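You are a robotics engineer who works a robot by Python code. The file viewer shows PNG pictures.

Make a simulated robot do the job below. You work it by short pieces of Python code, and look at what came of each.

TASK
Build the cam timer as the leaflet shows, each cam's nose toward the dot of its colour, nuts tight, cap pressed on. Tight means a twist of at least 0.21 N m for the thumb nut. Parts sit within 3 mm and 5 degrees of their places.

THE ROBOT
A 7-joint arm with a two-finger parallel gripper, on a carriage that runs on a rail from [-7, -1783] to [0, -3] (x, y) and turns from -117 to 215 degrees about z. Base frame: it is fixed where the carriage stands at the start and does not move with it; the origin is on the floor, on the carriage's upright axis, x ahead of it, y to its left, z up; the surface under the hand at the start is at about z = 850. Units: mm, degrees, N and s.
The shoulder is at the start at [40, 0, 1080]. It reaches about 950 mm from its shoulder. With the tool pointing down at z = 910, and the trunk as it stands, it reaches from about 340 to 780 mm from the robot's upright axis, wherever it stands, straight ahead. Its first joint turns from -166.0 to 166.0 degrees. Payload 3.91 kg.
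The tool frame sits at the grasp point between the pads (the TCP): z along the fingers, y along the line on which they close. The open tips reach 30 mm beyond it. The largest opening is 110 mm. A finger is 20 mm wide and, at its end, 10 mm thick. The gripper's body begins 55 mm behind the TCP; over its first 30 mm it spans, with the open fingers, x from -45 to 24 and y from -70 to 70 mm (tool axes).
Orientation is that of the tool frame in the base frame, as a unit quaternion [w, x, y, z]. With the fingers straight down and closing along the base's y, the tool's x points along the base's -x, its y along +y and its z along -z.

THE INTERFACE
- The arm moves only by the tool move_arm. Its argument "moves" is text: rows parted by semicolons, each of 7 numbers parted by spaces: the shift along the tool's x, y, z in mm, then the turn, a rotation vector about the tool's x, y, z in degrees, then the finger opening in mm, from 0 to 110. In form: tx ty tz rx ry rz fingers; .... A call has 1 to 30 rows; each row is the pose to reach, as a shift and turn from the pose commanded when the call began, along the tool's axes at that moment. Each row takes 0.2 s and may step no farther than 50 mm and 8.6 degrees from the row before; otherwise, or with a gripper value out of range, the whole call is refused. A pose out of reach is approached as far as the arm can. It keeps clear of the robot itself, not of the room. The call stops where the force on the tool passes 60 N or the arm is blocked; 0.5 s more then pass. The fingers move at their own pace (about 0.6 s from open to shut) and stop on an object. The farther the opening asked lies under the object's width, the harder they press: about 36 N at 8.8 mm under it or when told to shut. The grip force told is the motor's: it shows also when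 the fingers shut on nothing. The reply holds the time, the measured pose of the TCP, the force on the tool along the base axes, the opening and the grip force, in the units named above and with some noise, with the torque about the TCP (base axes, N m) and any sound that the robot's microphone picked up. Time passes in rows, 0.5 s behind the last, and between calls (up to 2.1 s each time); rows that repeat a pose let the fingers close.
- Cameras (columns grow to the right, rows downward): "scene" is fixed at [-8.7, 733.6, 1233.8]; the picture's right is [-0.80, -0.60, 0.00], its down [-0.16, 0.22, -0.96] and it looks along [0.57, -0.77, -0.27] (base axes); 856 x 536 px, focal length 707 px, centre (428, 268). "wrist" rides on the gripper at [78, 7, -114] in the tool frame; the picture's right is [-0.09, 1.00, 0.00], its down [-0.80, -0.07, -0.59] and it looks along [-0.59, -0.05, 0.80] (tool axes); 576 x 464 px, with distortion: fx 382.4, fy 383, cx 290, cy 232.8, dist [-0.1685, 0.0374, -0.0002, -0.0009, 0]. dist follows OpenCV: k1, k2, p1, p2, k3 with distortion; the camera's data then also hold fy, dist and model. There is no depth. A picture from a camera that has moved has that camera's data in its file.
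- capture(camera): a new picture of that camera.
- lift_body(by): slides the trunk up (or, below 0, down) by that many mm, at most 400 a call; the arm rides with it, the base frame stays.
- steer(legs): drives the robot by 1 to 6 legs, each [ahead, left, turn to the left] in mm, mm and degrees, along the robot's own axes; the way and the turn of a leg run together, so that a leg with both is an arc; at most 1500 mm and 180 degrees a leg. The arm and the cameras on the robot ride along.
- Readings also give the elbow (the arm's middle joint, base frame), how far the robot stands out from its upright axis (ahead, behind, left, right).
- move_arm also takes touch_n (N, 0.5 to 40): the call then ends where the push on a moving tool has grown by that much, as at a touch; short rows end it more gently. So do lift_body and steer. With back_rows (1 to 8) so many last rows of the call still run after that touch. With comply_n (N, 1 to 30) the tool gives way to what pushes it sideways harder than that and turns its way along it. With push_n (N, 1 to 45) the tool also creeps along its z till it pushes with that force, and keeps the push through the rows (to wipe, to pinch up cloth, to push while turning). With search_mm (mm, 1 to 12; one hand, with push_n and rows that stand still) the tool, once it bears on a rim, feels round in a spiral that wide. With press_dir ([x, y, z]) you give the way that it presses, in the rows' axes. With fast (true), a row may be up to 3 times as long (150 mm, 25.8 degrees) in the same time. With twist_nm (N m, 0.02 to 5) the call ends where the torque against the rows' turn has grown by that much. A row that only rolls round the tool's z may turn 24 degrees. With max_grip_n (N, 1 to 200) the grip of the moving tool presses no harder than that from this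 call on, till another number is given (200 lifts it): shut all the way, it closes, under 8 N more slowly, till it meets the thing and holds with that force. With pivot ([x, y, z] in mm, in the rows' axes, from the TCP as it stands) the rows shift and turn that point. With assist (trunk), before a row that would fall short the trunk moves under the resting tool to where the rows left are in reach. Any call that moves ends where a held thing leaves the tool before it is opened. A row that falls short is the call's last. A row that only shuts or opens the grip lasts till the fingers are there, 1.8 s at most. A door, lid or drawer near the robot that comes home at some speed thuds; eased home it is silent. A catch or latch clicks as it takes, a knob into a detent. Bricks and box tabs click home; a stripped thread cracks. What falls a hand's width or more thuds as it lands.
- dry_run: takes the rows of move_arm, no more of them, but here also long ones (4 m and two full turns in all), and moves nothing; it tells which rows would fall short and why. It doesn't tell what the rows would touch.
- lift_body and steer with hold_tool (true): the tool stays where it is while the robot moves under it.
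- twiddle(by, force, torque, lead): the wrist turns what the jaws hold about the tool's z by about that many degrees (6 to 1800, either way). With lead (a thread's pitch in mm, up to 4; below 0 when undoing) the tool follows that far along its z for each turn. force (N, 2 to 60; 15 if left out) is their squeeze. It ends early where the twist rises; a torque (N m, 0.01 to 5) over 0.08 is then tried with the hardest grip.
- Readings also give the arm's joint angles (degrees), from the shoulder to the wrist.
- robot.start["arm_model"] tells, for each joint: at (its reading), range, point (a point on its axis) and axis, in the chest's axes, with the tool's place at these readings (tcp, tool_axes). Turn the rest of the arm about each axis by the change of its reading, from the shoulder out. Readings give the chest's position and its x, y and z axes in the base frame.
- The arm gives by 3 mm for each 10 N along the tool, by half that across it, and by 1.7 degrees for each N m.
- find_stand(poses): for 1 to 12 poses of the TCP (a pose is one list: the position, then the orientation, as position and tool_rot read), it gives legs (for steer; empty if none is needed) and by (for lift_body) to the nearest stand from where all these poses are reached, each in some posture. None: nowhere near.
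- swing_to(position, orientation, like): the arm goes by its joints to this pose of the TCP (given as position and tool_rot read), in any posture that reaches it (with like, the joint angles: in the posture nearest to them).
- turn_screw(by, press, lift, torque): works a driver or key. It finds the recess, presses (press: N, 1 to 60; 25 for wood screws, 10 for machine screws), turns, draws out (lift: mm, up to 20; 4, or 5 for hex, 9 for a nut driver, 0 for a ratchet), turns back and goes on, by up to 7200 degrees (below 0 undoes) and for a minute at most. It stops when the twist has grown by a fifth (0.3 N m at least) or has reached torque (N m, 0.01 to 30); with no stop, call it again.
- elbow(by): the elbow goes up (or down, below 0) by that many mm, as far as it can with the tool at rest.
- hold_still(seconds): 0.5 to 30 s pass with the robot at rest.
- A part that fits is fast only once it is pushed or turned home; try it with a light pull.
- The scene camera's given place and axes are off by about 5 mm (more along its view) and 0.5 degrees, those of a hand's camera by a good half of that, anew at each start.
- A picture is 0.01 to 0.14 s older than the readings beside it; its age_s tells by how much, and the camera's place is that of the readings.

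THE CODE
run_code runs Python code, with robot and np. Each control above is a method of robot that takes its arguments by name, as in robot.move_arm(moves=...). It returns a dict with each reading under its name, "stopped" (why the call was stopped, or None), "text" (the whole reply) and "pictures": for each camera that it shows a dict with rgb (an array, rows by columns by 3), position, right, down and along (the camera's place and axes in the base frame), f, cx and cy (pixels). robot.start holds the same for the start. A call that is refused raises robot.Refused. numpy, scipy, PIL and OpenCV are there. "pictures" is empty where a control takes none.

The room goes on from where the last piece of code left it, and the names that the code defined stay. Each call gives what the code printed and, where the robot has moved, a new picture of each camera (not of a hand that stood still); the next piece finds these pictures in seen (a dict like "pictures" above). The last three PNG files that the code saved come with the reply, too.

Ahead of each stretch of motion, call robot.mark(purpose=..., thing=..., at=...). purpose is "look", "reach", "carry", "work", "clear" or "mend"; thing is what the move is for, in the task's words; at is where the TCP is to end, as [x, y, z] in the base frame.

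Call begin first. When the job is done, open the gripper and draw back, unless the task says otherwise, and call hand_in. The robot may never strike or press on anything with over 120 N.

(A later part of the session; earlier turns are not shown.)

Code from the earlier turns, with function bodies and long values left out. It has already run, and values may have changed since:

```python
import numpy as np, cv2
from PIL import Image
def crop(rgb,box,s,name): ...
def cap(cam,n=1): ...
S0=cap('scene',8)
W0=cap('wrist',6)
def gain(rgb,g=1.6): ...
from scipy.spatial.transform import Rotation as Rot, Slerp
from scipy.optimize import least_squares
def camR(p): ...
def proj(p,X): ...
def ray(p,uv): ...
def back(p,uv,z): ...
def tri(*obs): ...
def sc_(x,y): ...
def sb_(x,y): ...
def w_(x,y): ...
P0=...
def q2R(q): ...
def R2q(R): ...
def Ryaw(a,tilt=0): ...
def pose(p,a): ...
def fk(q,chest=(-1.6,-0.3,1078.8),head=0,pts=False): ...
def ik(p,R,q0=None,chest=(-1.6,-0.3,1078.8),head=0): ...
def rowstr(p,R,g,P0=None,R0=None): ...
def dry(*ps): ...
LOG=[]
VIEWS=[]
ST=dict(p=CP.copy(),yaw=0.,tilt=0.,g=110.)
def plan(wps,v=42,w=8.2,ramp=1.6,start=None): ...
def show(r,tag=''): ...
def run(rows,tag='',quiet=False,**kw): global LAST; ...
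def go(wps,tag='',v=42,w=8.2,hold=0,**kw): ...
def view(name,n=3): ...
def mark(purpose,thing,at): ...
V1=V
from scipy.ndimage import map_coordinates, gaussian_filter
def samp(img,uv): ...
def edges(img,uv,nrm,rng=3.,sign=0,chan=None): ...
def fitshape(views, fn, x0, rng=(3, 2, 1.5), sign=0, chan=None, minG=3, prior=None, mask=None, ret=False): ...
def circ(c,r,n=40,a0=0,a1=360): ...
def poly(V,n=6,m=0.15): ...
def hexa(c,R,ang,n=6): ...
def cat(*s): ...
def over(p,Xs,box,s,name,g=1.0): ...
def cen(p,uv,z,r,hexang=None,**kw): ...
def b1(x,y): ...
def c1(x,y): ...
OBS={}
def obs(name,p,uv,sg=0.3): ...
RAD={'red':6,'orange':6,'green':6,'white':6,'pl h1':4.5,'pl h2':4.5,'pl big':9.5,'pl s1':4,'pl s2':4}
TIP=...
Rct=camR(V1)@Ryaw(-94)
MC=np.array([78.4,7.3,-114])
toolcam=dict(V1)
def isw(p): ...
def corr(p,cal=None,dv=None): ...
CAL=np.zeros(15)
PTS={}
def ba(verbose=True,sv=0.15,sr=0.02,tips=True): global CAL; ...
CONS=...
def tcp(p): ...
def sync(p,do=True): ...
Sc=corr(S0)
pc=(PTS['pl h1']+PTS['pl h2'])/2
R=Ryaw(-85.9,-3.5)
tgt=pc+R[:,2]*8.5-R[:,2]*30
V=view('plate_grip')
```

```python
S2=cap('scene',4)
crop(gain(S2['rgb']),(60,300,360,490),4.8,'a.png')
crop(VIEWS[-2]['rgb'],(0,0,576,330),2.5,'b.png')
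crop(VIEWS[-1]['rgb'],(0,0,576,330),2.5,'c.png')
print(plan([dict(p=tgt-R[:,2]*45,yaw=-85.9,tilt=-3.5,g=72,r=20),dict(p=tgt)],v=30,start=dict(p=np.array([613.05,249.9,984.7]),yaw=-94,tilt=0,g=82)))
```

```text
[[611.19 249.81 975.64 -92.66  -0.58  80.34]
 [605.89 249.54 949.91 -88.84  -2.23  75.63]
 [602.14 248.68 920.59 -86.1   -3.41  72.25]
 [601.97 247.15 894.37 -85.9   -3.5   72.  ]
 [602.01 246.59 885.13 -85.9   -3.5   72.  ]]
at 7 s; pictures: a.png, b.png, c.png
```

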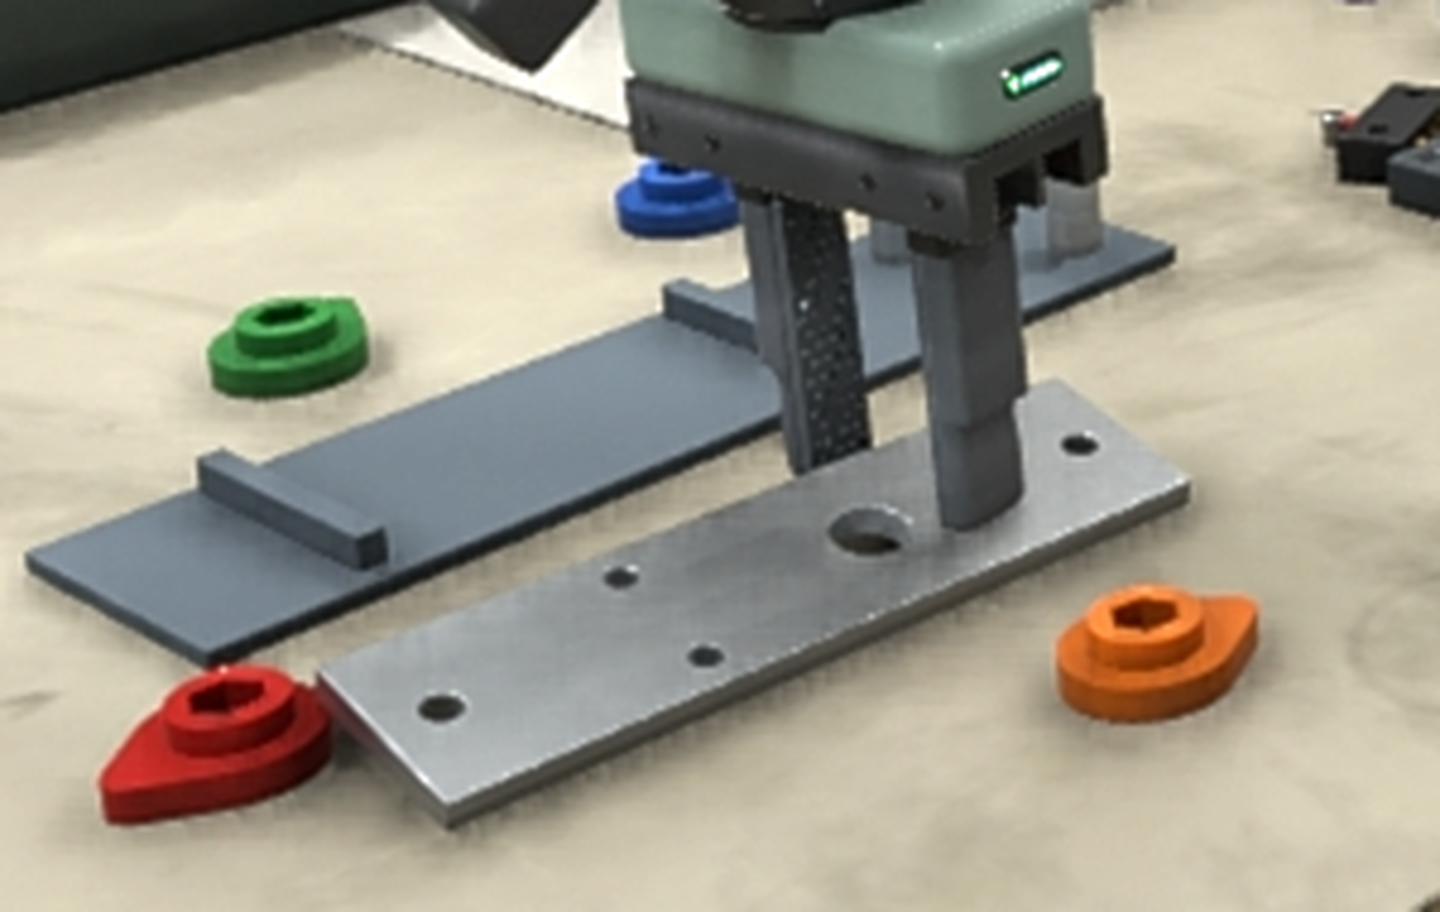

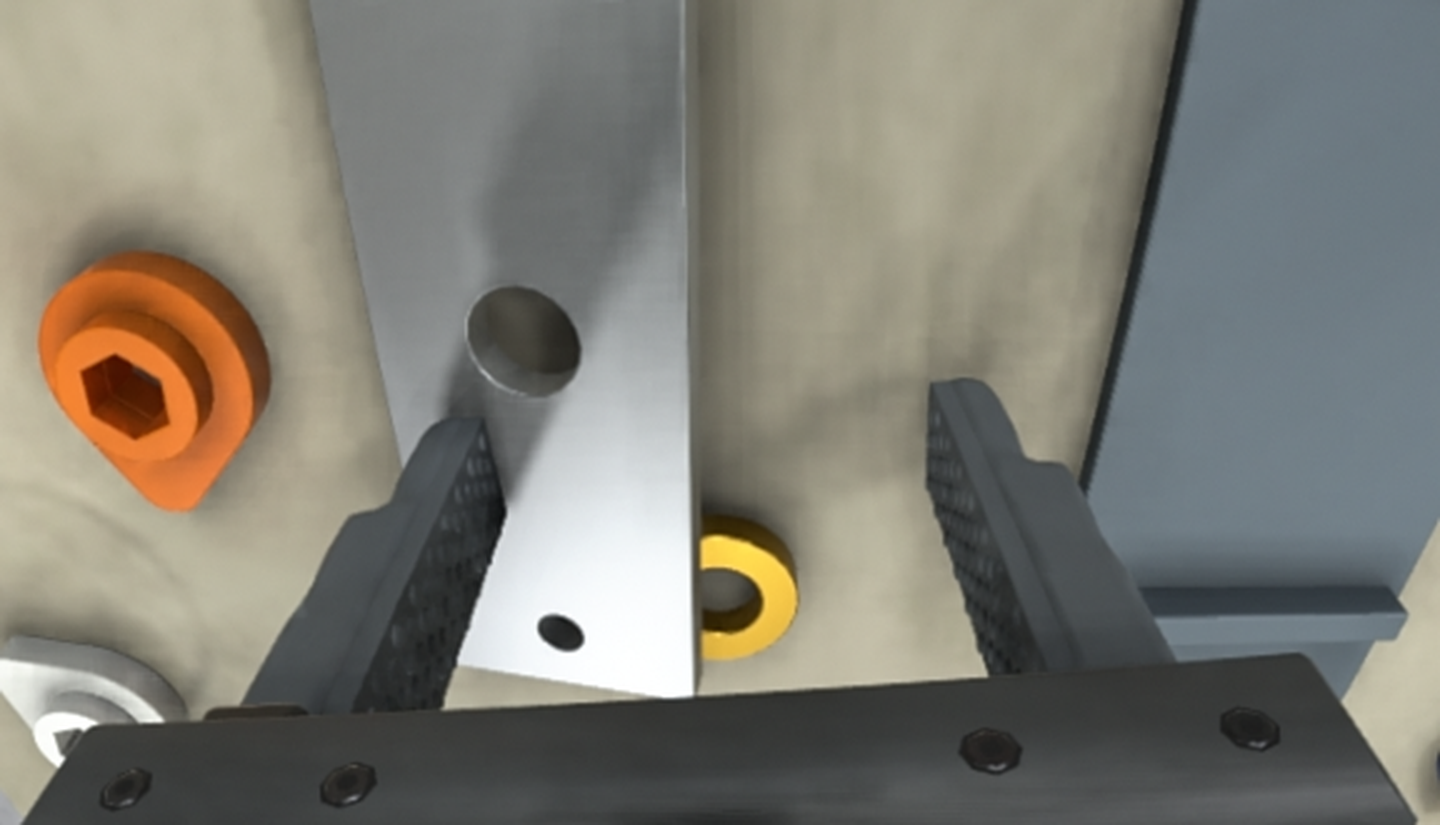

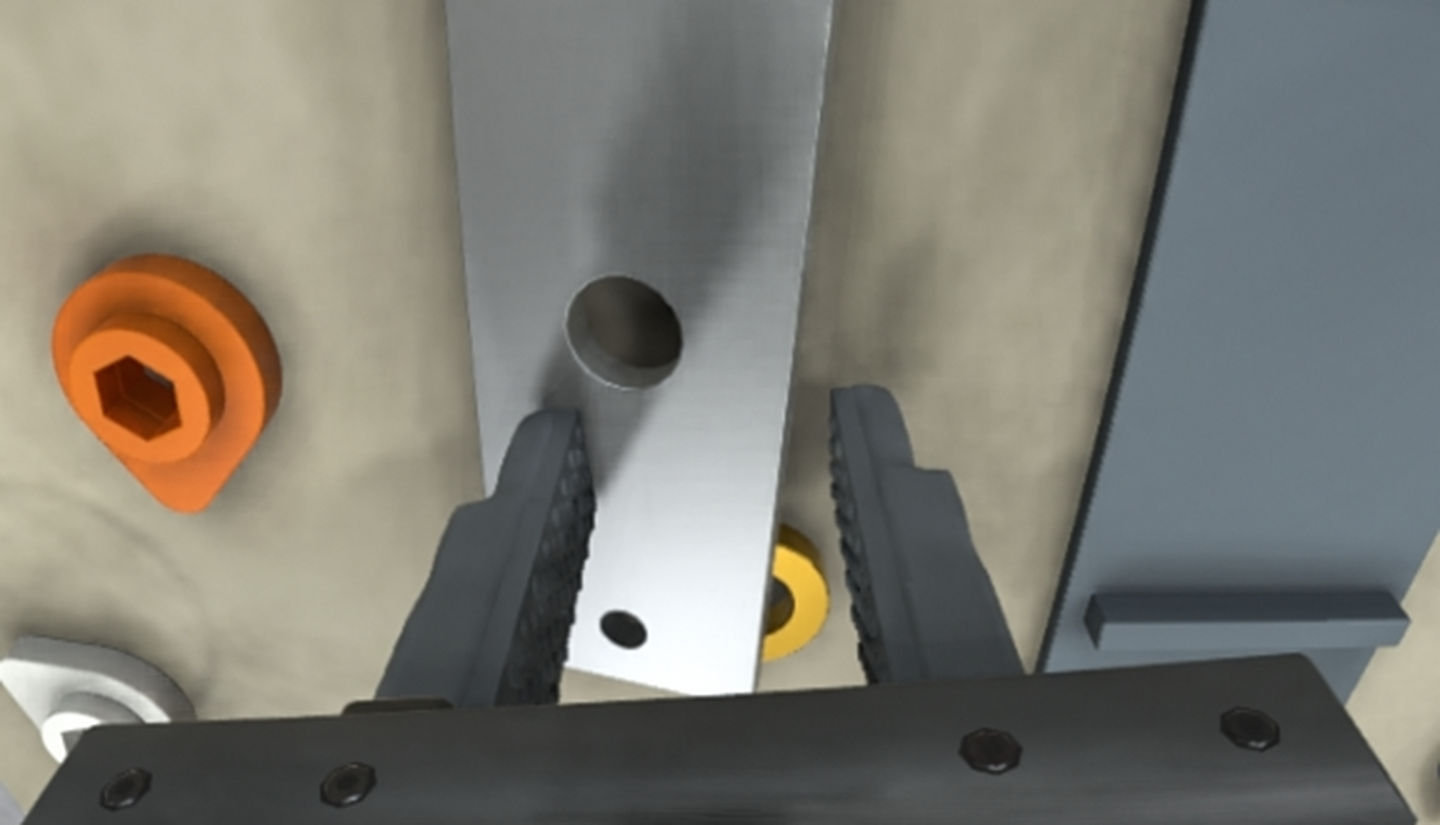

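```python
def s2(x,y): return np.array([60+x/4.8-.5,300+y/4.8-.5])
Sc=corr(S0); Vg=corr(VIEWS[-1])
h1,e=tri((Sc,s2(1079,444)),(Vg,w_(624,629))); print(h1,e)
hb,e=tri((Sc,s2(871,531)),(Vg,w_(625,332))); print(hb,e)
# rigid plate model: origin mid between post holes, top face; u along h1->h2
PL={'h1':(-85,0),'big':(-23,0),'h2':(85,0),'s1':(32,-17),'s2':(32,17),'A':(-99.5,26.7),'B':(-99.5,-26.7),'C':(99.5,26.7),'D':(99.5,-26.7)}
def plpt(x,k): return x[:3]+Rot.from_euler('ZYX',x[3:6],degrees=True).apply([*PL[k],0])
def fitplate(ob,x0):
    s=least_squares(lambda x:np.concatenate([proj(p,plpt(x,k))[0]-uv for p,k,uv in ob]),x0); print(s.x,np.round(s.fun,1)); return s.x
ob=[(Sc,'h1',s2(1079,444)),(Sc,'big',s2(871,531)),(Sc,'h2',s2(441,707)),(Sc,'s1',s2(622,577)),(Sc,'s2',s2(706,656)),(Sc,'A',s2(1190,482)),(Sc,'B',s2(1059,378)),(Sc,'C',s2(450,805)),(Sc,'D',s2(316,675)),(Vg,'h1',w_(624,629)),(Vg,'big',w_(625,332))]
xp=fitplate(ob,[590,280,862,88,0,0])
for k in 'ABCD': print(k,plpt(xp,k))
print('red',back(Sc,sb_(237,664),865.5),back(Sc,s2(228,693),865.5))
Va=corr(VIEWS[-2])
print(fitshape([Va],lambda x:circ((x[0],x[1],857),x[2],20,-60,60),[*back(Va,w_(722,597),857)[:2],15]))
```

```text
[582.7  204.48 862.8 ] [array([ 0.3, -0.3]), array([ 0.2, -1. ])]
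[587.33 266.39 862.3 ] [array([ 0.1, -0.1]), array([ 0.1, -0.3])]
[589.15 289.31 862.2   85.6    0.34 -12.65] [ 0.3 -0.2  0.1 -0.1  0.8  0.5  0.2  0.4  0.5 -0.   0.9 -1.4  0.2 -0.8 -0.6 -0.  -0.  -0.9  0.1 -1.2  0.2 -0.2]
A [555.54 192.07 856.96]
B [607.49 188.14 868.65]
C [570.8  390.48 855.76]
D [622.76 386.55 867.45]
red [625.36 396.2  865.5 ] [632.28 401.19 865.5 ]
(array([600.62, 205.66,  15.98]), (0.05, [20]))
at 7 s; pictures: none, as the robot has not moved
```

```python
mark('mend','top plate (shifted; lift the finger off it and come over its middle)',(589,289,925))
r=go([dict(d=(0,1,24),r=10),dict(p=(589,289,925),yaw=-94.4,tilt=0,g=80)],'up',v=25)
V=view('plate_pre2'); sync(V,False)
S3=cap('scene',4)
crop(gain(S3['rgb']),(60,300,360,490),4.8,'a.png')
crop(V['rgb'],(0,0,576,330),2.5,'b.png')
```

```text
up t 8.1 stop None pos [587.4, 289.5, 925.1] err [-1.6  0.5  0.1] rot err [-0.16  0.01 -0.22] F [-0.4, 0.5, -0.1] M [-0.02, -0.01, 0.0] gap 79.9 0.2 q [-32.5, 47.5, -7.5, 78.5, 6.5, 54.5, 118.3]
   | joints allow a turn about the tool's z of: [80.0, -330.0]
cam tcp [586.95 289.09 925.97] diff [-2.05  0.09  0.97] rot [-0.28 -0.01 -0.2 ]
at 8 s; pictures: scene, wrist, a.png, b.png
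```

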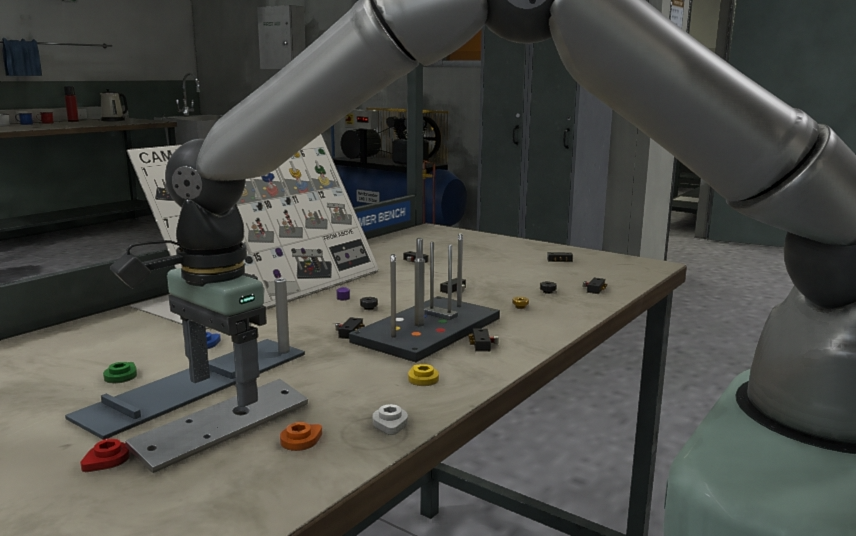

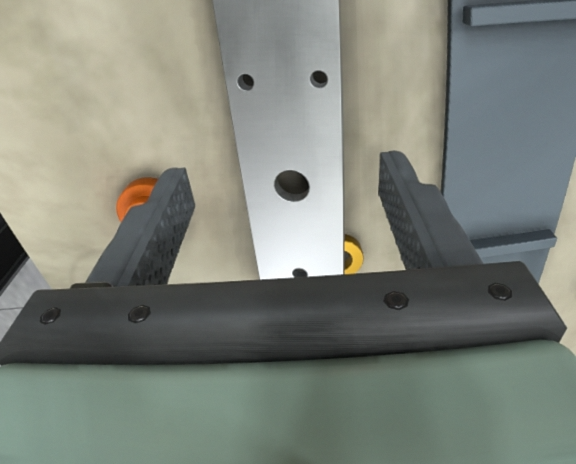

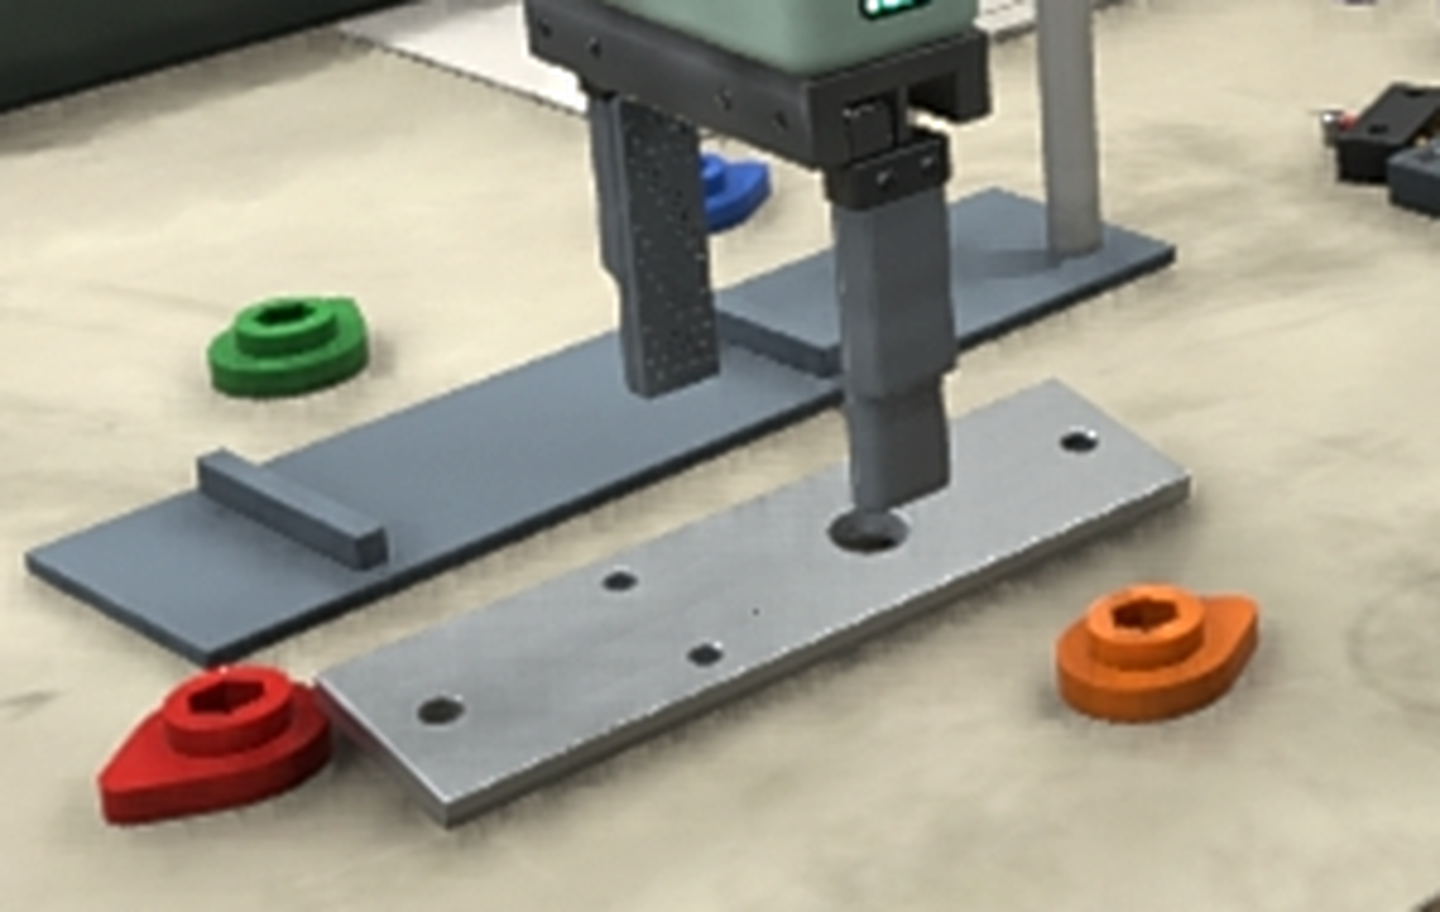

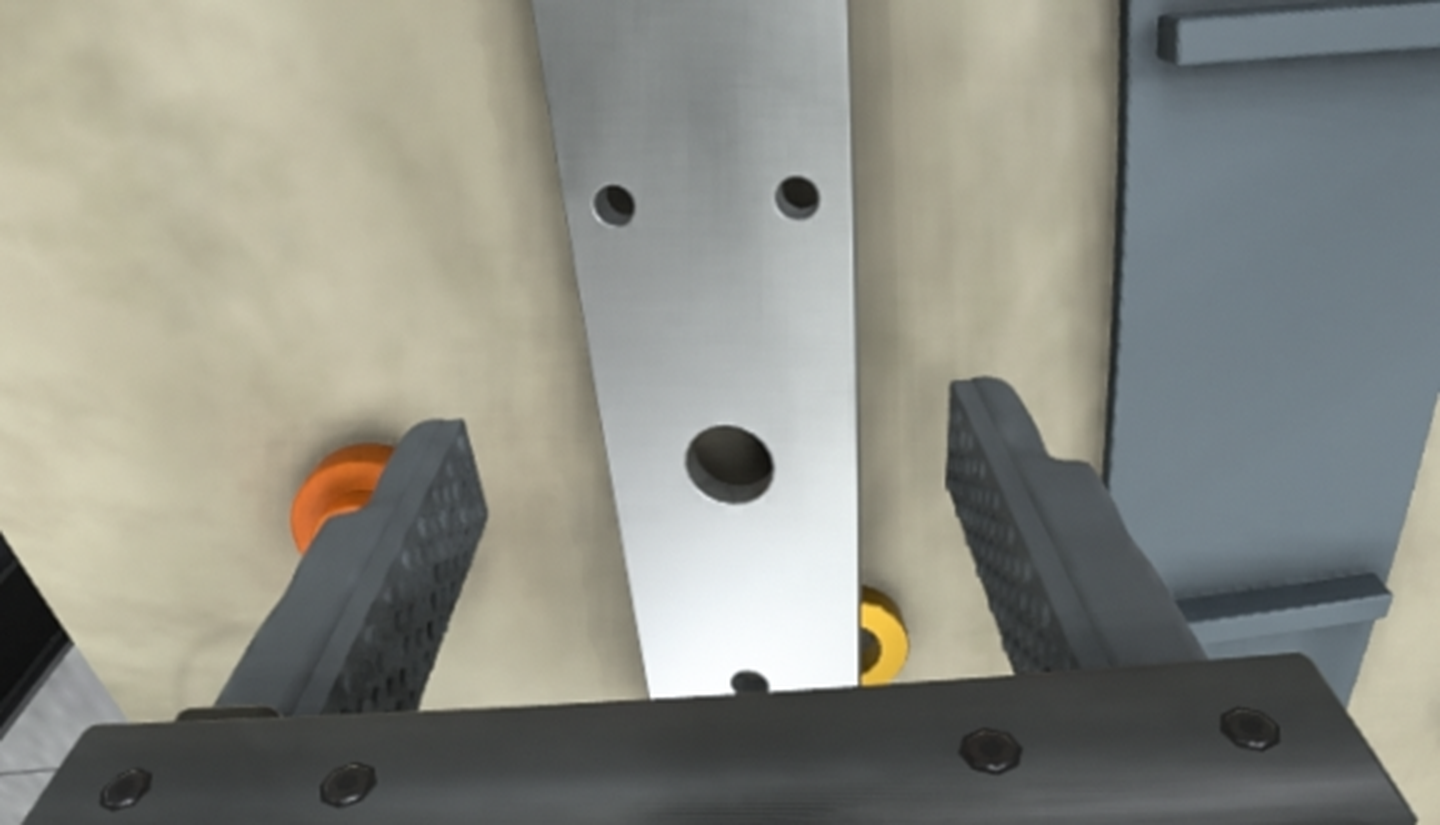

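```python
V2=VIEWS[-1]; Vc=corr(V2)
ob=[(Sc,'h1',s2(1078,441)),(Sc,'big',s2(869,531)),(Sc,'h2',s2(440,710)),(Sc,'s1',s2(620,580)),(Sc,'s2',s2(705,654)),(Sc,'A',s2(1189,476)),(Sc,'B',s2(1056,378)),(Sc,'C',s2(448,805)),(Sc,'D',s2(313,681)),(Vc,'s1',w_(797,197)),(Vc,'s2',w_(614,204)),(Vc,'big',w_(730,464))]
xp=fitplate(ob,xp)
for k in 'ABCD': print(k,plpt(xp,k))
sync(V2)
tgt=np.array([xp[0]+0.5,xp[1],883.6])
mark('reach','top plate',tgt)
r=go([dict(p=tgt+(0,0,20),g=74,r=10),dict(p=tgt)],'down',v=18)
V=view('plate_at2'); sync(V,False)
```

```text
[588.72 290.51 862.51  85.83   0.42 -10.77] [-0.2  0.4 -0.2  0.1  0.3  0.4 -0.1  0.6  0.1  0.3  0.6 -0.8 -0.  -0.2 -0.7 -0.1 -0.2 -0.9 -0.5 -0.1  0.3  0.5  0.1 -0.3]
A [555.33 193.15 858.24]
B [607.65 189.4  868.22]
C [569.79 391.61 856.79]
D [622.12 387.87 866.77]
cam tcp [586.95 289.09 925.97] diff [-2.05  0.09  0.97] rot [-0.28 -0.01 -0.2 ]
down t 9.5 stop None pos [589.8, 290.0, 883.9] err [ 0.58 -0.51  0.3 ] rot err [-0.24  0.09 -0.22] F [-0.1, -0.6, 0.2] M [-0.01, 0.03, 0.01] gap 73.8 0.1 q [-32.4, 51.5, -7.3, 78.1, 7.0, 51.0, 118.0]
   | joints allow a turn about the tool's z of: [80.0, -330.0]
cam tcp [589.58 290.06 884.02] diff [ 0.36 -0.45  0.42] rot [-0.23  0.05 -0.09]
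at 10 s; pictures: scene, wrist
```

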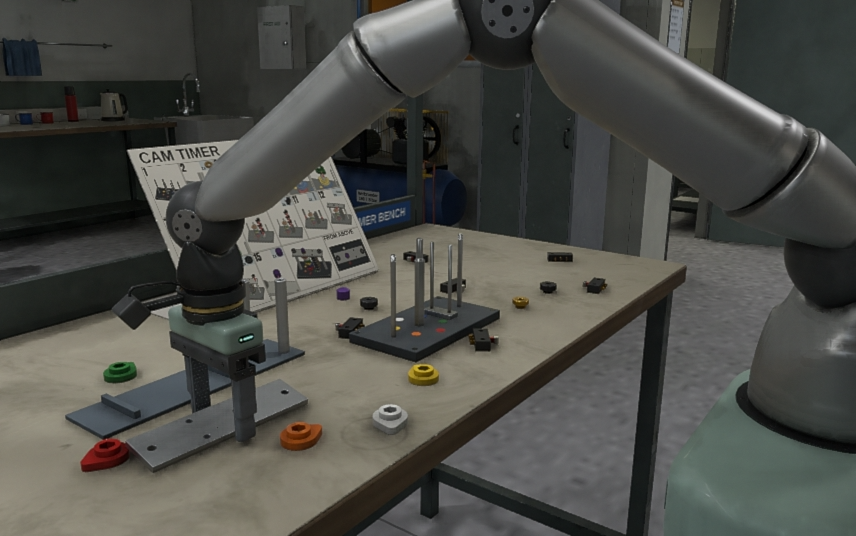

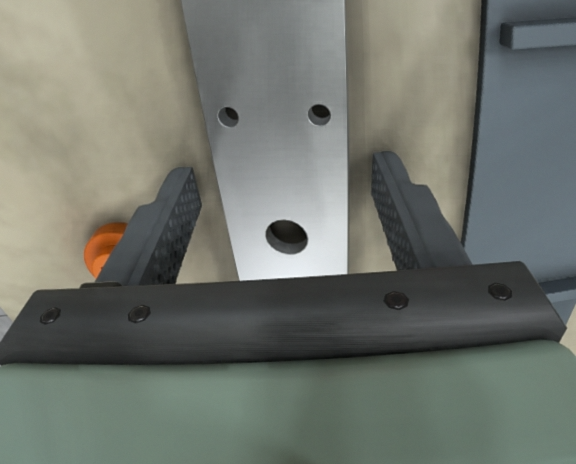

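```python
r=go([dict(g=42)],'grip',max_grip_n=28)
V=view('plate_grip2'); sync(V,False)
if r['finger_gap']>48:
    mark('carry','top plate to the rack',(710.5,270,896))
    r=go([dict(d=(0,0,42),r=25),dict(p=(710.5,270,926),yaw=-90.2,r=20),dict(z=904)],'carry',v=30)
    V=view('plate_rack'); sync(V,False)
S4=cap('scene',3)
crop(gain(S4['rgb']),(50,290,350,480),4.8,'a.png')
```

```text
grip t 10.8 stop None pos [589.7, 290.1, 883.8] err [ 0.48 -0.41  0.2 ] rot err [-0.24  0.09 -0.22] F [0.4, -0.2, 0.8] M [-0.04, 0.04, 0.02] gap 53.6 25.0 q [-32.4, 51.5, -7.3, 78.1, 7.1, 51.0, 118.0]
   | mean force: [-0.04, 0.06, -0.15]
   | joints allow a turn about the tool's z of: [80.0, -330.0]
cam tcp [589.53 290.06 884.03] diff [ 0.3  -0.45  0.43] rot [-0.23  0.08 -0.09]
carry t 13.0 stop None pos [709.6, 270.1, 903.3] err [-0.9  0.1 -0.7] rot err [-0.08  0.08  0.12] F [0.5, 0.1, -2.4] M [0.0, 0.03, 0.01] gap 53.8 24.8 q [-24.2, 68.9, -6.9, 38.8, 6.7, 72.6, 109.7]
   | joints allow a turn about the tool's z of: [70.0, -300.0]
cam tcp [709.9  268.87 903.07] diff [-0.6  -1.13 -0.93] rot [-0.11  0.12  0.3 ]
at 13 s; pictures: scene, wrist, a.png
```

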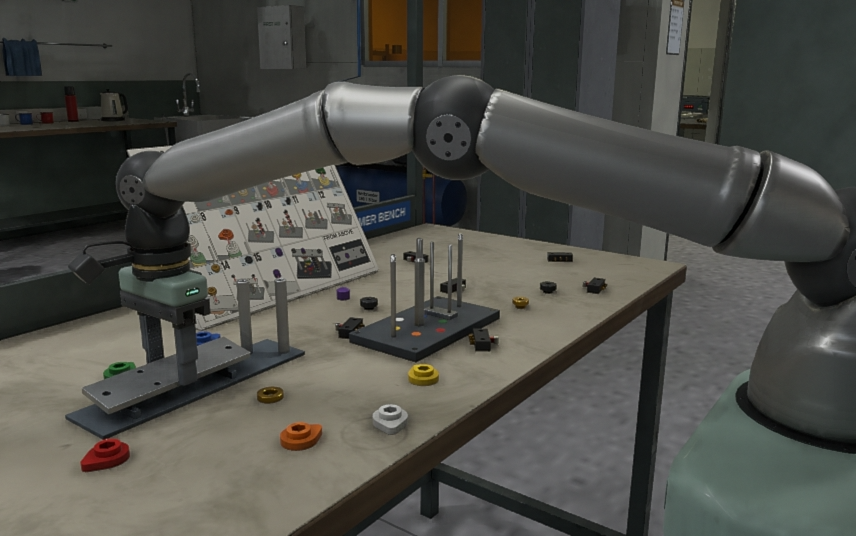

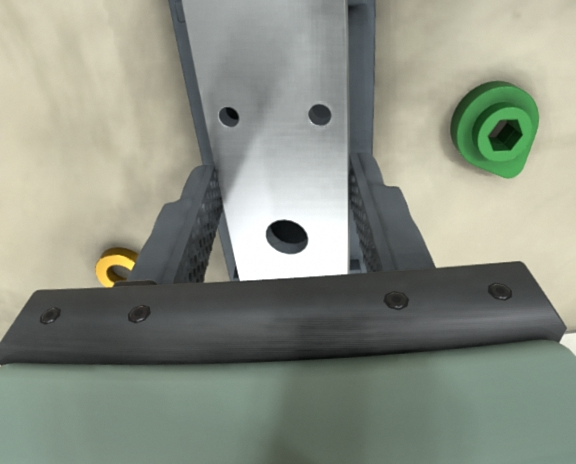

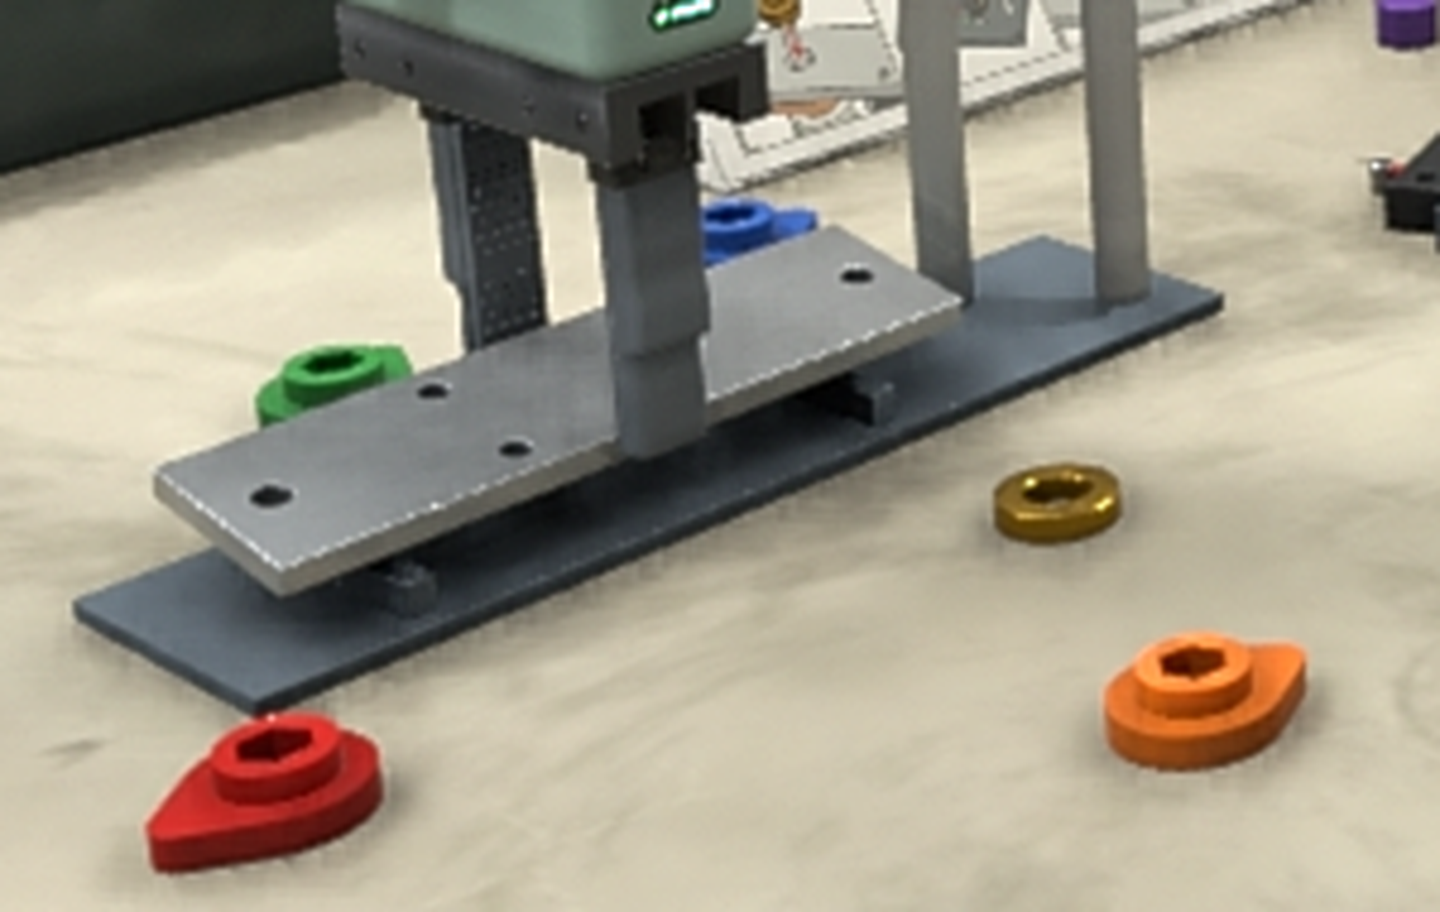

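```python
def line(d,step):
    n=max(int(np.ceil(np.linalg.norm(d)/step)),1); s=np.r_[ST['p'],ST['yaw'],ST['tilt'],ST['g']]
    return np.array([s+np.r_[np.array(d,float)*(i+1)/n,0,0,0] for i in range(n)])
r=run(line((0,0,-14),2),'set',touch_n=4)
V=view('plate_set'); sync(V,False)
```

```text
set t 14.4 stop stopped in row 5: the force on the tool changed by as much as was asked; the commanded pose now lies on the row's line, as far along as the tool got pos [709.9, 270.7, 898.7] err [-0.6  0.7  8.7] rot err [0.   0.16 0.12] F [0.4, -0.1, -1.9] M [0.01, 0.02, 0.0] gap 53.8 24.4 q [-24.2, 69.4, -6.9, 38.7, 6.7, 72.3, 109.7]
   | joints allow a turn about the tool's z of: [70.0, -300.0]
   | stopped in row 5: the force on the tool changed by as much as was asked; the commanded pose now lies on the row's line, as far along as the tool got
cam tcp [710.1  269.68 898.56] diff [-0.4  -0.32  8.56] rot [-0.11  0.09  0.25]
at 14 s; pictures: scene, wrist
```

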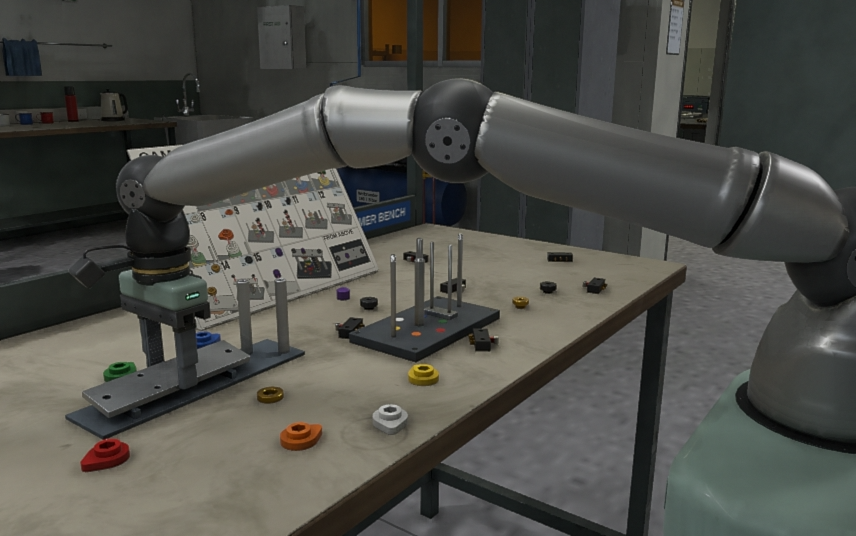

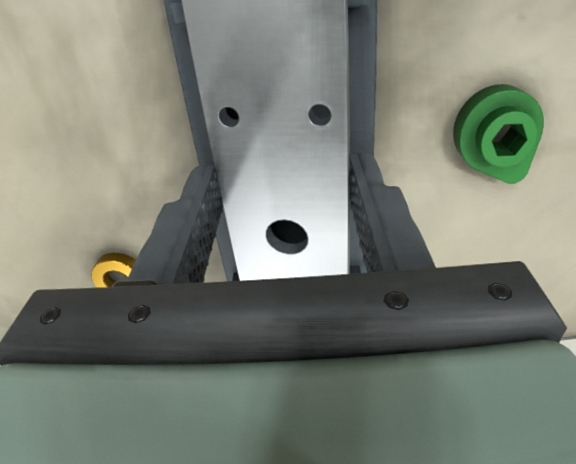

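```python
ST['p'][2]=898.6
def run(rows,tag='',quiet=False,**kw):
    global LAST
    rows=np.atleast_2d(rows)
    for i in range(0,len(rows),30):
        ch=rows[i:i+30]; R0=Ryaw(ST['yaw'],ST['tilt']); s0=np.r_[ST['p'],ST['yaw'],ST['tilt'],ST['g']]
        r=robot.move_arm(moves='; '.join(rowstr(x[:3],Ryaw(x[3],x[4]),x[5],ST['p'],R0) for x in ch),**kw)
        x=ch[-1]; LAST=r
        if r['stopped'] or 'push_n' in kw or 'comply_n' in kw:
            t,R=tcp(cap('wrist')); A=np.vstack([s0,ch]); A=np.vstack([np.linspace(a,b,41) for a,b in zip(A[:-1],A[1:])])
            ang=np.array([np.degrees(Rot.from_matrix(R@Ryaw(a[3],a[4]).T).magnitude()) for a in A])
            x=A[np.argmin(np.linalg.norm(A[:,:3]-t,axis=1)**2+ang**2)].copy()
            if 'push_n' in kw or 'comply_n' in kw: x[:3]=t
        ST.update(p=x[:3].copy(),yaw=x[3],tilt=x[4],g=x[5])
        LOG.append((tag,dict(ST),{k:v for k,v in r.items() if k!='pictures'}))
        if not quiet: show(r,tag)
        if r['stopped']: break
    return r
def show(r,tag=''):
    print(tag,'t',r['time'],'pos',r['position'],'cmd',ST['p'],'F',r['force'],'M',r['wrist_torque'],'gap',r['finger_gap'],r['gripper_force'],'q',r['joint angles'])
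    for l in r['text'].split('\n'):
        if l.split(':')[0] not in ('time','position','tool_rot','force','wrist_torque','finger_gap','gripper_force','joint angles','elbow','trunk travel left (down, up)','robot x, y, heading','stands out','chest position','chest axes',"joints allow a turn about the tool's z of"): print('   |',l)
def rows_g(*gs,dz=0):
    s=np.r_[ST['p'],ST['yaw'],ST['tilt'],0]; o=[]
    for i,g in enumerate(gs): x=s.copy(); x[5]=g; x[2]+=dz*(i+1)/len(gs); o.append(x)
    return np.array(o)
def after(rows): x=rows[-1]; return dict(p=x[:3].copy(),yaw=x[3],tilt=x[4],g=x[5])
mark('clear','top plate',(710.5,270,930))
a=rows_g(51,55,66,dz=-2.5)
r=run(a,'release')
mark('reach','washer',(600.6,205.7,883))
r=go([dict(z=935,r=25),dict(p=(600.6,205.7,935),yaw=-90,g=48,r=15),dict(z=915)],'to washer',v=36)
V=view('washer_pre'); sync(V,False)
Vc=corr(V)
x,i=fitshape([Vc],lambda x:circ((x[0],x[1],857),x[2],30,150,390),[600.6,205.7,16]); print(x,i)
x2,i=fitshape([Vc],lambda x:circ((x[0],x[1],857),x[2]),[x[0],x[1],8.7]); print(x2,i)
over(Vc,[(circ((x[0],x[1],857),x[2])[0],(255,0,0)),(circ((x2[0],x2[1],857),x2[2])[0],(0,0,255))],(200,70,380,220),7,'a.png')
```

```text
release t 15.8 pos [710.1, 270.4, 896.2] cmd [710.5 270.  896.1] F [-0.1, 0.1, -0.3] M [0.0, -0.01, 0.0] gap 66.1 0.0 q [-24.1, 69.6, -6.8, 38.6, 6.8, 72.1, 109.6]
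to washer t 17.6 pos [600.1, 204.6, 916.0] cmd [600.6 205.7 915. ] F [-0.1, 1.3, 0.0] M [-0.02, 0.01, 0.01] gap 47.8 0.1 q [-25.0, 45.3, -7.5, 84.7, 6.9, 50.5, 105.3]
cam tcp [601.61 205.12 915.45] diff [ 1.01 -0.58  0.45] rot [-0.03  0.09  0.14]
[600.01 206.01  16.74] (0.18, [7])
[601.56 206.13   9.37] (0.29, [18])
at 18 s; pictures: scene, wrist, a.png
```

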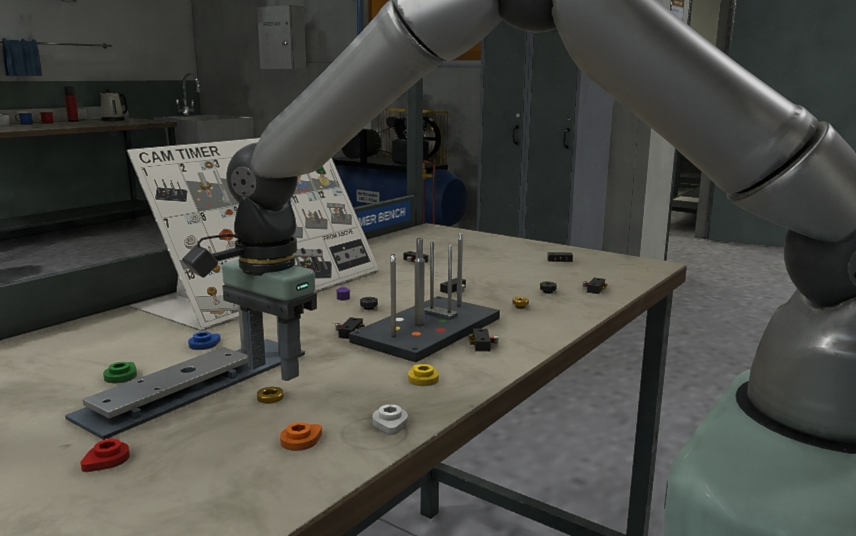

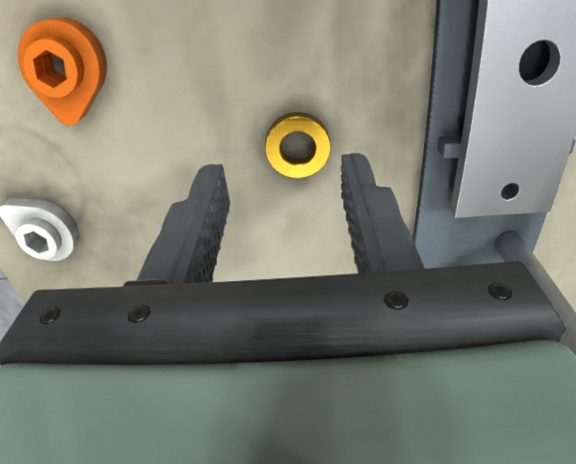

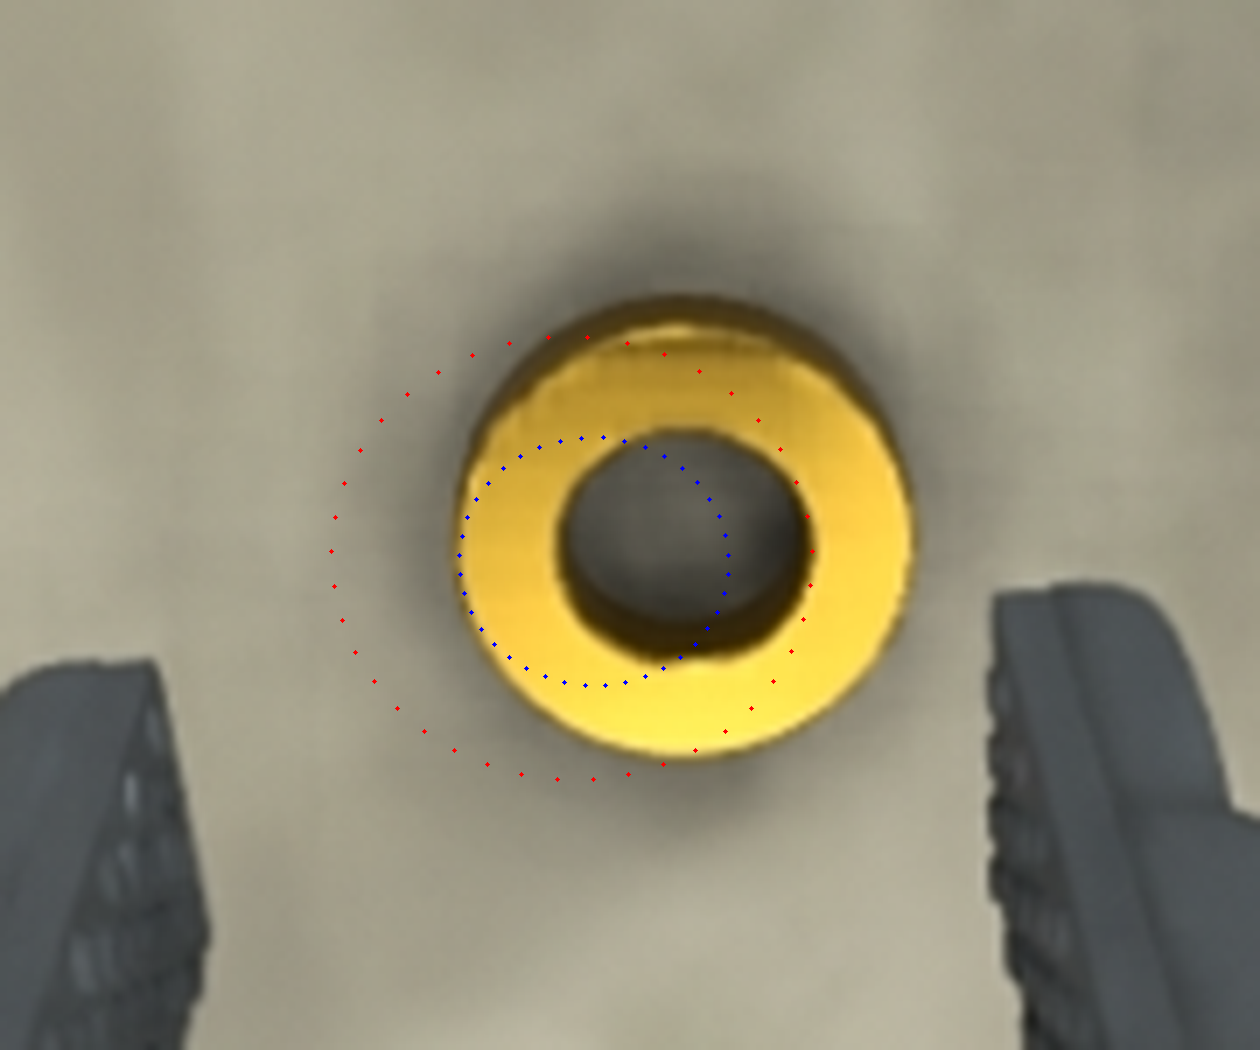

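```python
def VN(n): return [v for v in VIEWS if v['name']==n][-1]
def addhex(k,p,uv=None,z=865.5,ang=None,sg=0.2,rng=(3,2,1.2)):
    pc=corr(p)
    if uv is None: uv=proj(pc,PTS[k])[0]
    best=None
    for a in ([ang] if ang is not None else (0,15,30,45)):
        u,x,i=cen(pc,uv,z,8.5,a,rng=rng)
        if best is None or i[0]<best[2][0]: best=(u,x,i)
    u,x,i=best; print(k,p['name'],u-uv,x,i); obs(k,p,u,sg); return x
def addcirc(k,p,uv=None,z=None,r=6.5,sg=0.2,**kw):
    pc=corr(p)
    if uv is None: uv=proj(pc,PTS[k])[0]
    if z is None: z=PTS[k][2]
    u,x,i=cen(pc,uv,z,r,**kw); print(k,p['name'],u-uv,x,i); obs(k,p,u,sg); return x
for n in('plate_at','washer_pre'): addhex('ocam',VN(n),ang=-100)
addhex('ocam',W0,ang=-100,rng=(1.5,1)); addhex('ycam',W0,rng=(1.5,1))
addhex('wcam',VN('washer_pre'),np.array([35,241.])); obs('wcam',S0,sb_(1223,539),.5)
addhex('gcam',VN('plate_rack'),np.array([505,134.]));addhex('gcam',VN('plate_set'),np.array([510,140.])); obs('gcam',S0,sb_(249,380),.5)
addcirc('washer',VN('washer_pre'),np.array([297.4,147.4]),857,9)
obs('washer',S0,np.array([50+1057/4.8-.5,290+490/4.8-.5]),.5)
CONS[1]=lambda D:np.diff([D[k][2] for k in('ycam','ocam','bcam','wcam','gcam')])/0.15
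ba(['ocam','wcam','gcam','bcam','ycam','washer','shaft top','red','rack c1'])
```

```text
ocam plate_at [-0.58  2.05] [500.81 258.94   8.54 -99.83] (0.05, [36])
ocam washer_pre [2.2 0.2] [502.52 259.65   8.54 -99.73] (0.06, [36])
ocam start [0.2  0.25] [501.8  260.26   8.4  -99.36] (0.04, [36])
ycam start [-0.02 -0.35] [488.93  51.61   8.36  26.95] (0.04, [36])
wcam washer_pre [0.65 1.03] [450.62 167.33   8.44  12.87] (0.04, [36])
gcam plate_rack [-0.03  1.04] [808.2  280.78   8.43  -0.47] (0.07, [36])
gcam plate_set [-0.72 -0.18] [808.38 281.15   8.46  -0.69] (0.06, [36])
washer washer_pre [-0.12  0.72] [607.91 206.73   8.96] (0.07, [40])
cal [ 2.47  0.76  0.3  -0.16 -0.05  0.45  3.41 -1.39  0.13 -0.06 -0.55  0.23 -0.28  0.93 -0.01] 
sd  [0.25 0.52 1.3  0.09 0.06 0.11 2.19 2.   2.06 0.11 0.14 0.1  0.17 0.38 0.68]
scene 36 rms/sig 0.43 [-0. -0.  0. -0.  0. -0.] []
start 34 rms/sig 0.43 [ 0.    0.   -0.02 -0.    0.    0.  ] []
plate_pre 8 rms/sig 0.19 [ 0.05 -0.13  0.05 -0.01 -0.    0.  ] []
plate_at 1 rms/sig 0.59 [ 0.2   0.05 -0.18  0.01 -0.01  0.  ] []
washer_pre 3 rms/sig 0.53 [-0.84  0.03  0.14  0.    0.02 -0.  ] []
plate_rack 1 rms/sig 0.41 [ 0.07  0.16 -0.02  0.01 -0.    0.  ] []
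plate_set 1 rms/sig 0.30 [-0.05 -0.11  0.01 -0.    0.   -0.  ] []
   red [552.29 -75.3  866.36] [0.68 0.43 1.23]
   shaft top [591.39 -75.31 999.2 ] [0.83 0.59 1.44]
   ycam [489.5   51.53 866.57] [0.48 0.49 1.03]
   ocam [502.16 259.61 866.59] [0.35 0.62 1.02]
   bcam [816.12 148.78 866.59] [0.54 0.5  1.04]
   rack c1 [670.9   85.42 854.72] [0.95 0.78 1.27]
   wcam [450.69 167.73 866.6 ] [0.55 0.7  1.04]
   gcam [807.6  281.59 866.6 ] [0.44 0.48 1.06]
   washer [607.03 207.   857.89] [0.3  0.58 1.31]
at 18 s; pictures: none, as the robot has not moved
```

```python
def fuse(p,cmdp=None,contact=False):
    if 'raw' not in p: p['raw']={k:p[k].copy() for k in('position','right','down','along')}
    q=dict(p); q.update(p['raw']); t,R=tcp(q); L=[t,np.array(p['rd']['position'],float)]
    if not contact: L.append(p['st']['p'] if cmdp is None else cmdp)
    p['tcp']=np.mean(L,0); p['R']=R; p['position']=p['tcp']+R@MC; p['dev']=np.array(L)-p['tcp']
fuse(W0,np.array([496.6,-32,1229.9])); fuse(VN('plate_pre'),np.array([611,250,985.7])); fuse(VN('plate_at'),contact=True)
fuse(VN('plate_rack')); fuse(VN('plate_set'),contact=True); fuse(VN('washer_pre'))
def view(name,n=3,contact=False,show_=True):
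    p=cap('wrist',n); p['name']=name; p['st']=dict(ST); p['rd']={k:v for k,v in LAST.items() if k not in('pictures','text')}; VIEWS.append(p); fuse(p,contact=contact)
    e=np.degrees(Rot.from_matrix(p['R']@Ryaw(ST['yaw'],ST['tilt']).T).as_rotvec())
    if show_: print('  view',name,'tcp',p['tcp'],'cam-cmd',p['tcp']+p['dev'][0]-ST['p'],'read-cmd',p['tcp']+p['dev'][1]-ST['p'],'rot',e)
    return p
ba(['ocam','wcam','gcam','bcam','ycam','washer','shaft top','red','rack c1'],sv=0.4,sr=0.08)
tgt=np.r_[PTS['washer'][:2],883.3]
mark('reach','washer',tgt)
r=go([dict(p=tgt+(0,0,14),g=44,r=10),dict(p=tgt)],'down',v=16)
V=view('washer_at'); x=addcirc('washer',V,r=9)
if abs(r['force'][2])<3 and np.linalg.norm(x[:2]-tgt[:2])<2.5:
    r=go([dict(g=22)],'grip',max_grip_n=15)
    V=view('washer_grip')
```

```text
cal [ 2.55  0.73  1.07 -0.18 -0.    0.33  3.15 -1.07 -0.35 -0.03 -0.61  0.18 -0.38  0.73  0.01] 
sd  [0.37 0.59 1.57 0.13 0.11 0.11 2.28 2.17 2.44 0.14 0.16 0.13 0.18 0.46 0.68]
scene 36 rms/sig 0.40 [-0.02 -0.02  0.01 -0.    0.   -0.01] []
start 34 rms/sig 0.40 [ 0.07  0.02  0.04 -0.02 -0.01 -0.  ] []
plate_pre 8 rms/sig 0.18 [ 0.45 -0.16 -0.17 -0.01 -0.07  0.02] []
plate_at 1 rms/sig 0.05 [-0.06  0.11 -0.01  0.01  0.   -0.01] []
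washer_pre 3 rms/sig 0.14 [-0.48  0.02  0.12  0.01  0.04 -0.02] []
plate_rack 1 rms/sig 0.04 [-0.03  0.08 -0.05  0.01  0.01  0.  ] []
plate_set 1 rms/sig 0.04 [ 0.06 -0.05  0.06 -0.01 -0.01 -0.  ] []
   red [551.21 -75.34 865.73] [0.79 0.61 1.4 ]
   shaft top [590.22 -75.45 998.6 ] [0.92 0.72 1.6 ]
   ycam [488.74  51.53 865.95] [0.62 0.61 1.24]
   ocam [501.78 259.51 865.96] [0.51 0.74 1.23]
   bcam [816.01 147.67 865.97] [0.79 0.78 1.24]
   rack c1 [670.16  85.04 854.07] [1.02 0.9  1.45]
   wcam [450.03 167.79 865.98] [0.72 0.8  1.25]
   gcam [807.73 281.51 865.98] [0.66 0.71 1.26]
   washer [606.41 206.7  857.36] [0.41 0.74 1.49]
down t 18.8 pos [606.7, 206.8, 882.6] cmd [606.41 206.7  883.3 ] F [0.0, 0.3, 0.4] M [0.0, 0.01, 0.0] gap 45.0 0.1 q [-24.8, 49.0, -7.3, 83.3, 7.3, 48.2, 105.1]
  view washer_at tcp [606.35 206.82 883.4 ] cam-cmd [-0.49  0.25  1.  ] read-cmd [ 0.29  0.1  -0.7 ] rot [-0.06  0.13  0.13]
washer washer_at [-0.    0.33] [606.4  206.55   8.88] (0.06, [39])
grip t 19.8 pos [606.7, 206.9, 882.4] cmd [606.41 206.7  883.3 ] F [-0.3, 0.7, 0.0] M [0.0, -0.02, 0.0] gap 30.8 13.9 q [-24.8, 49.0, -7.3, 83.3, 7.3, 48.2, 105.1]
   | mean force: [-0.18, -0.1, 0.44]
  view washer_grip tcp [606.35 206.89 883.27] cam-cmd [-0.48  0.35  0.8 ] read-cmd [ 0.29  0.2  -0.9 ] rot [-0.06  0.12  0.13]
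at 20 s; pictures: scene, wrist
```

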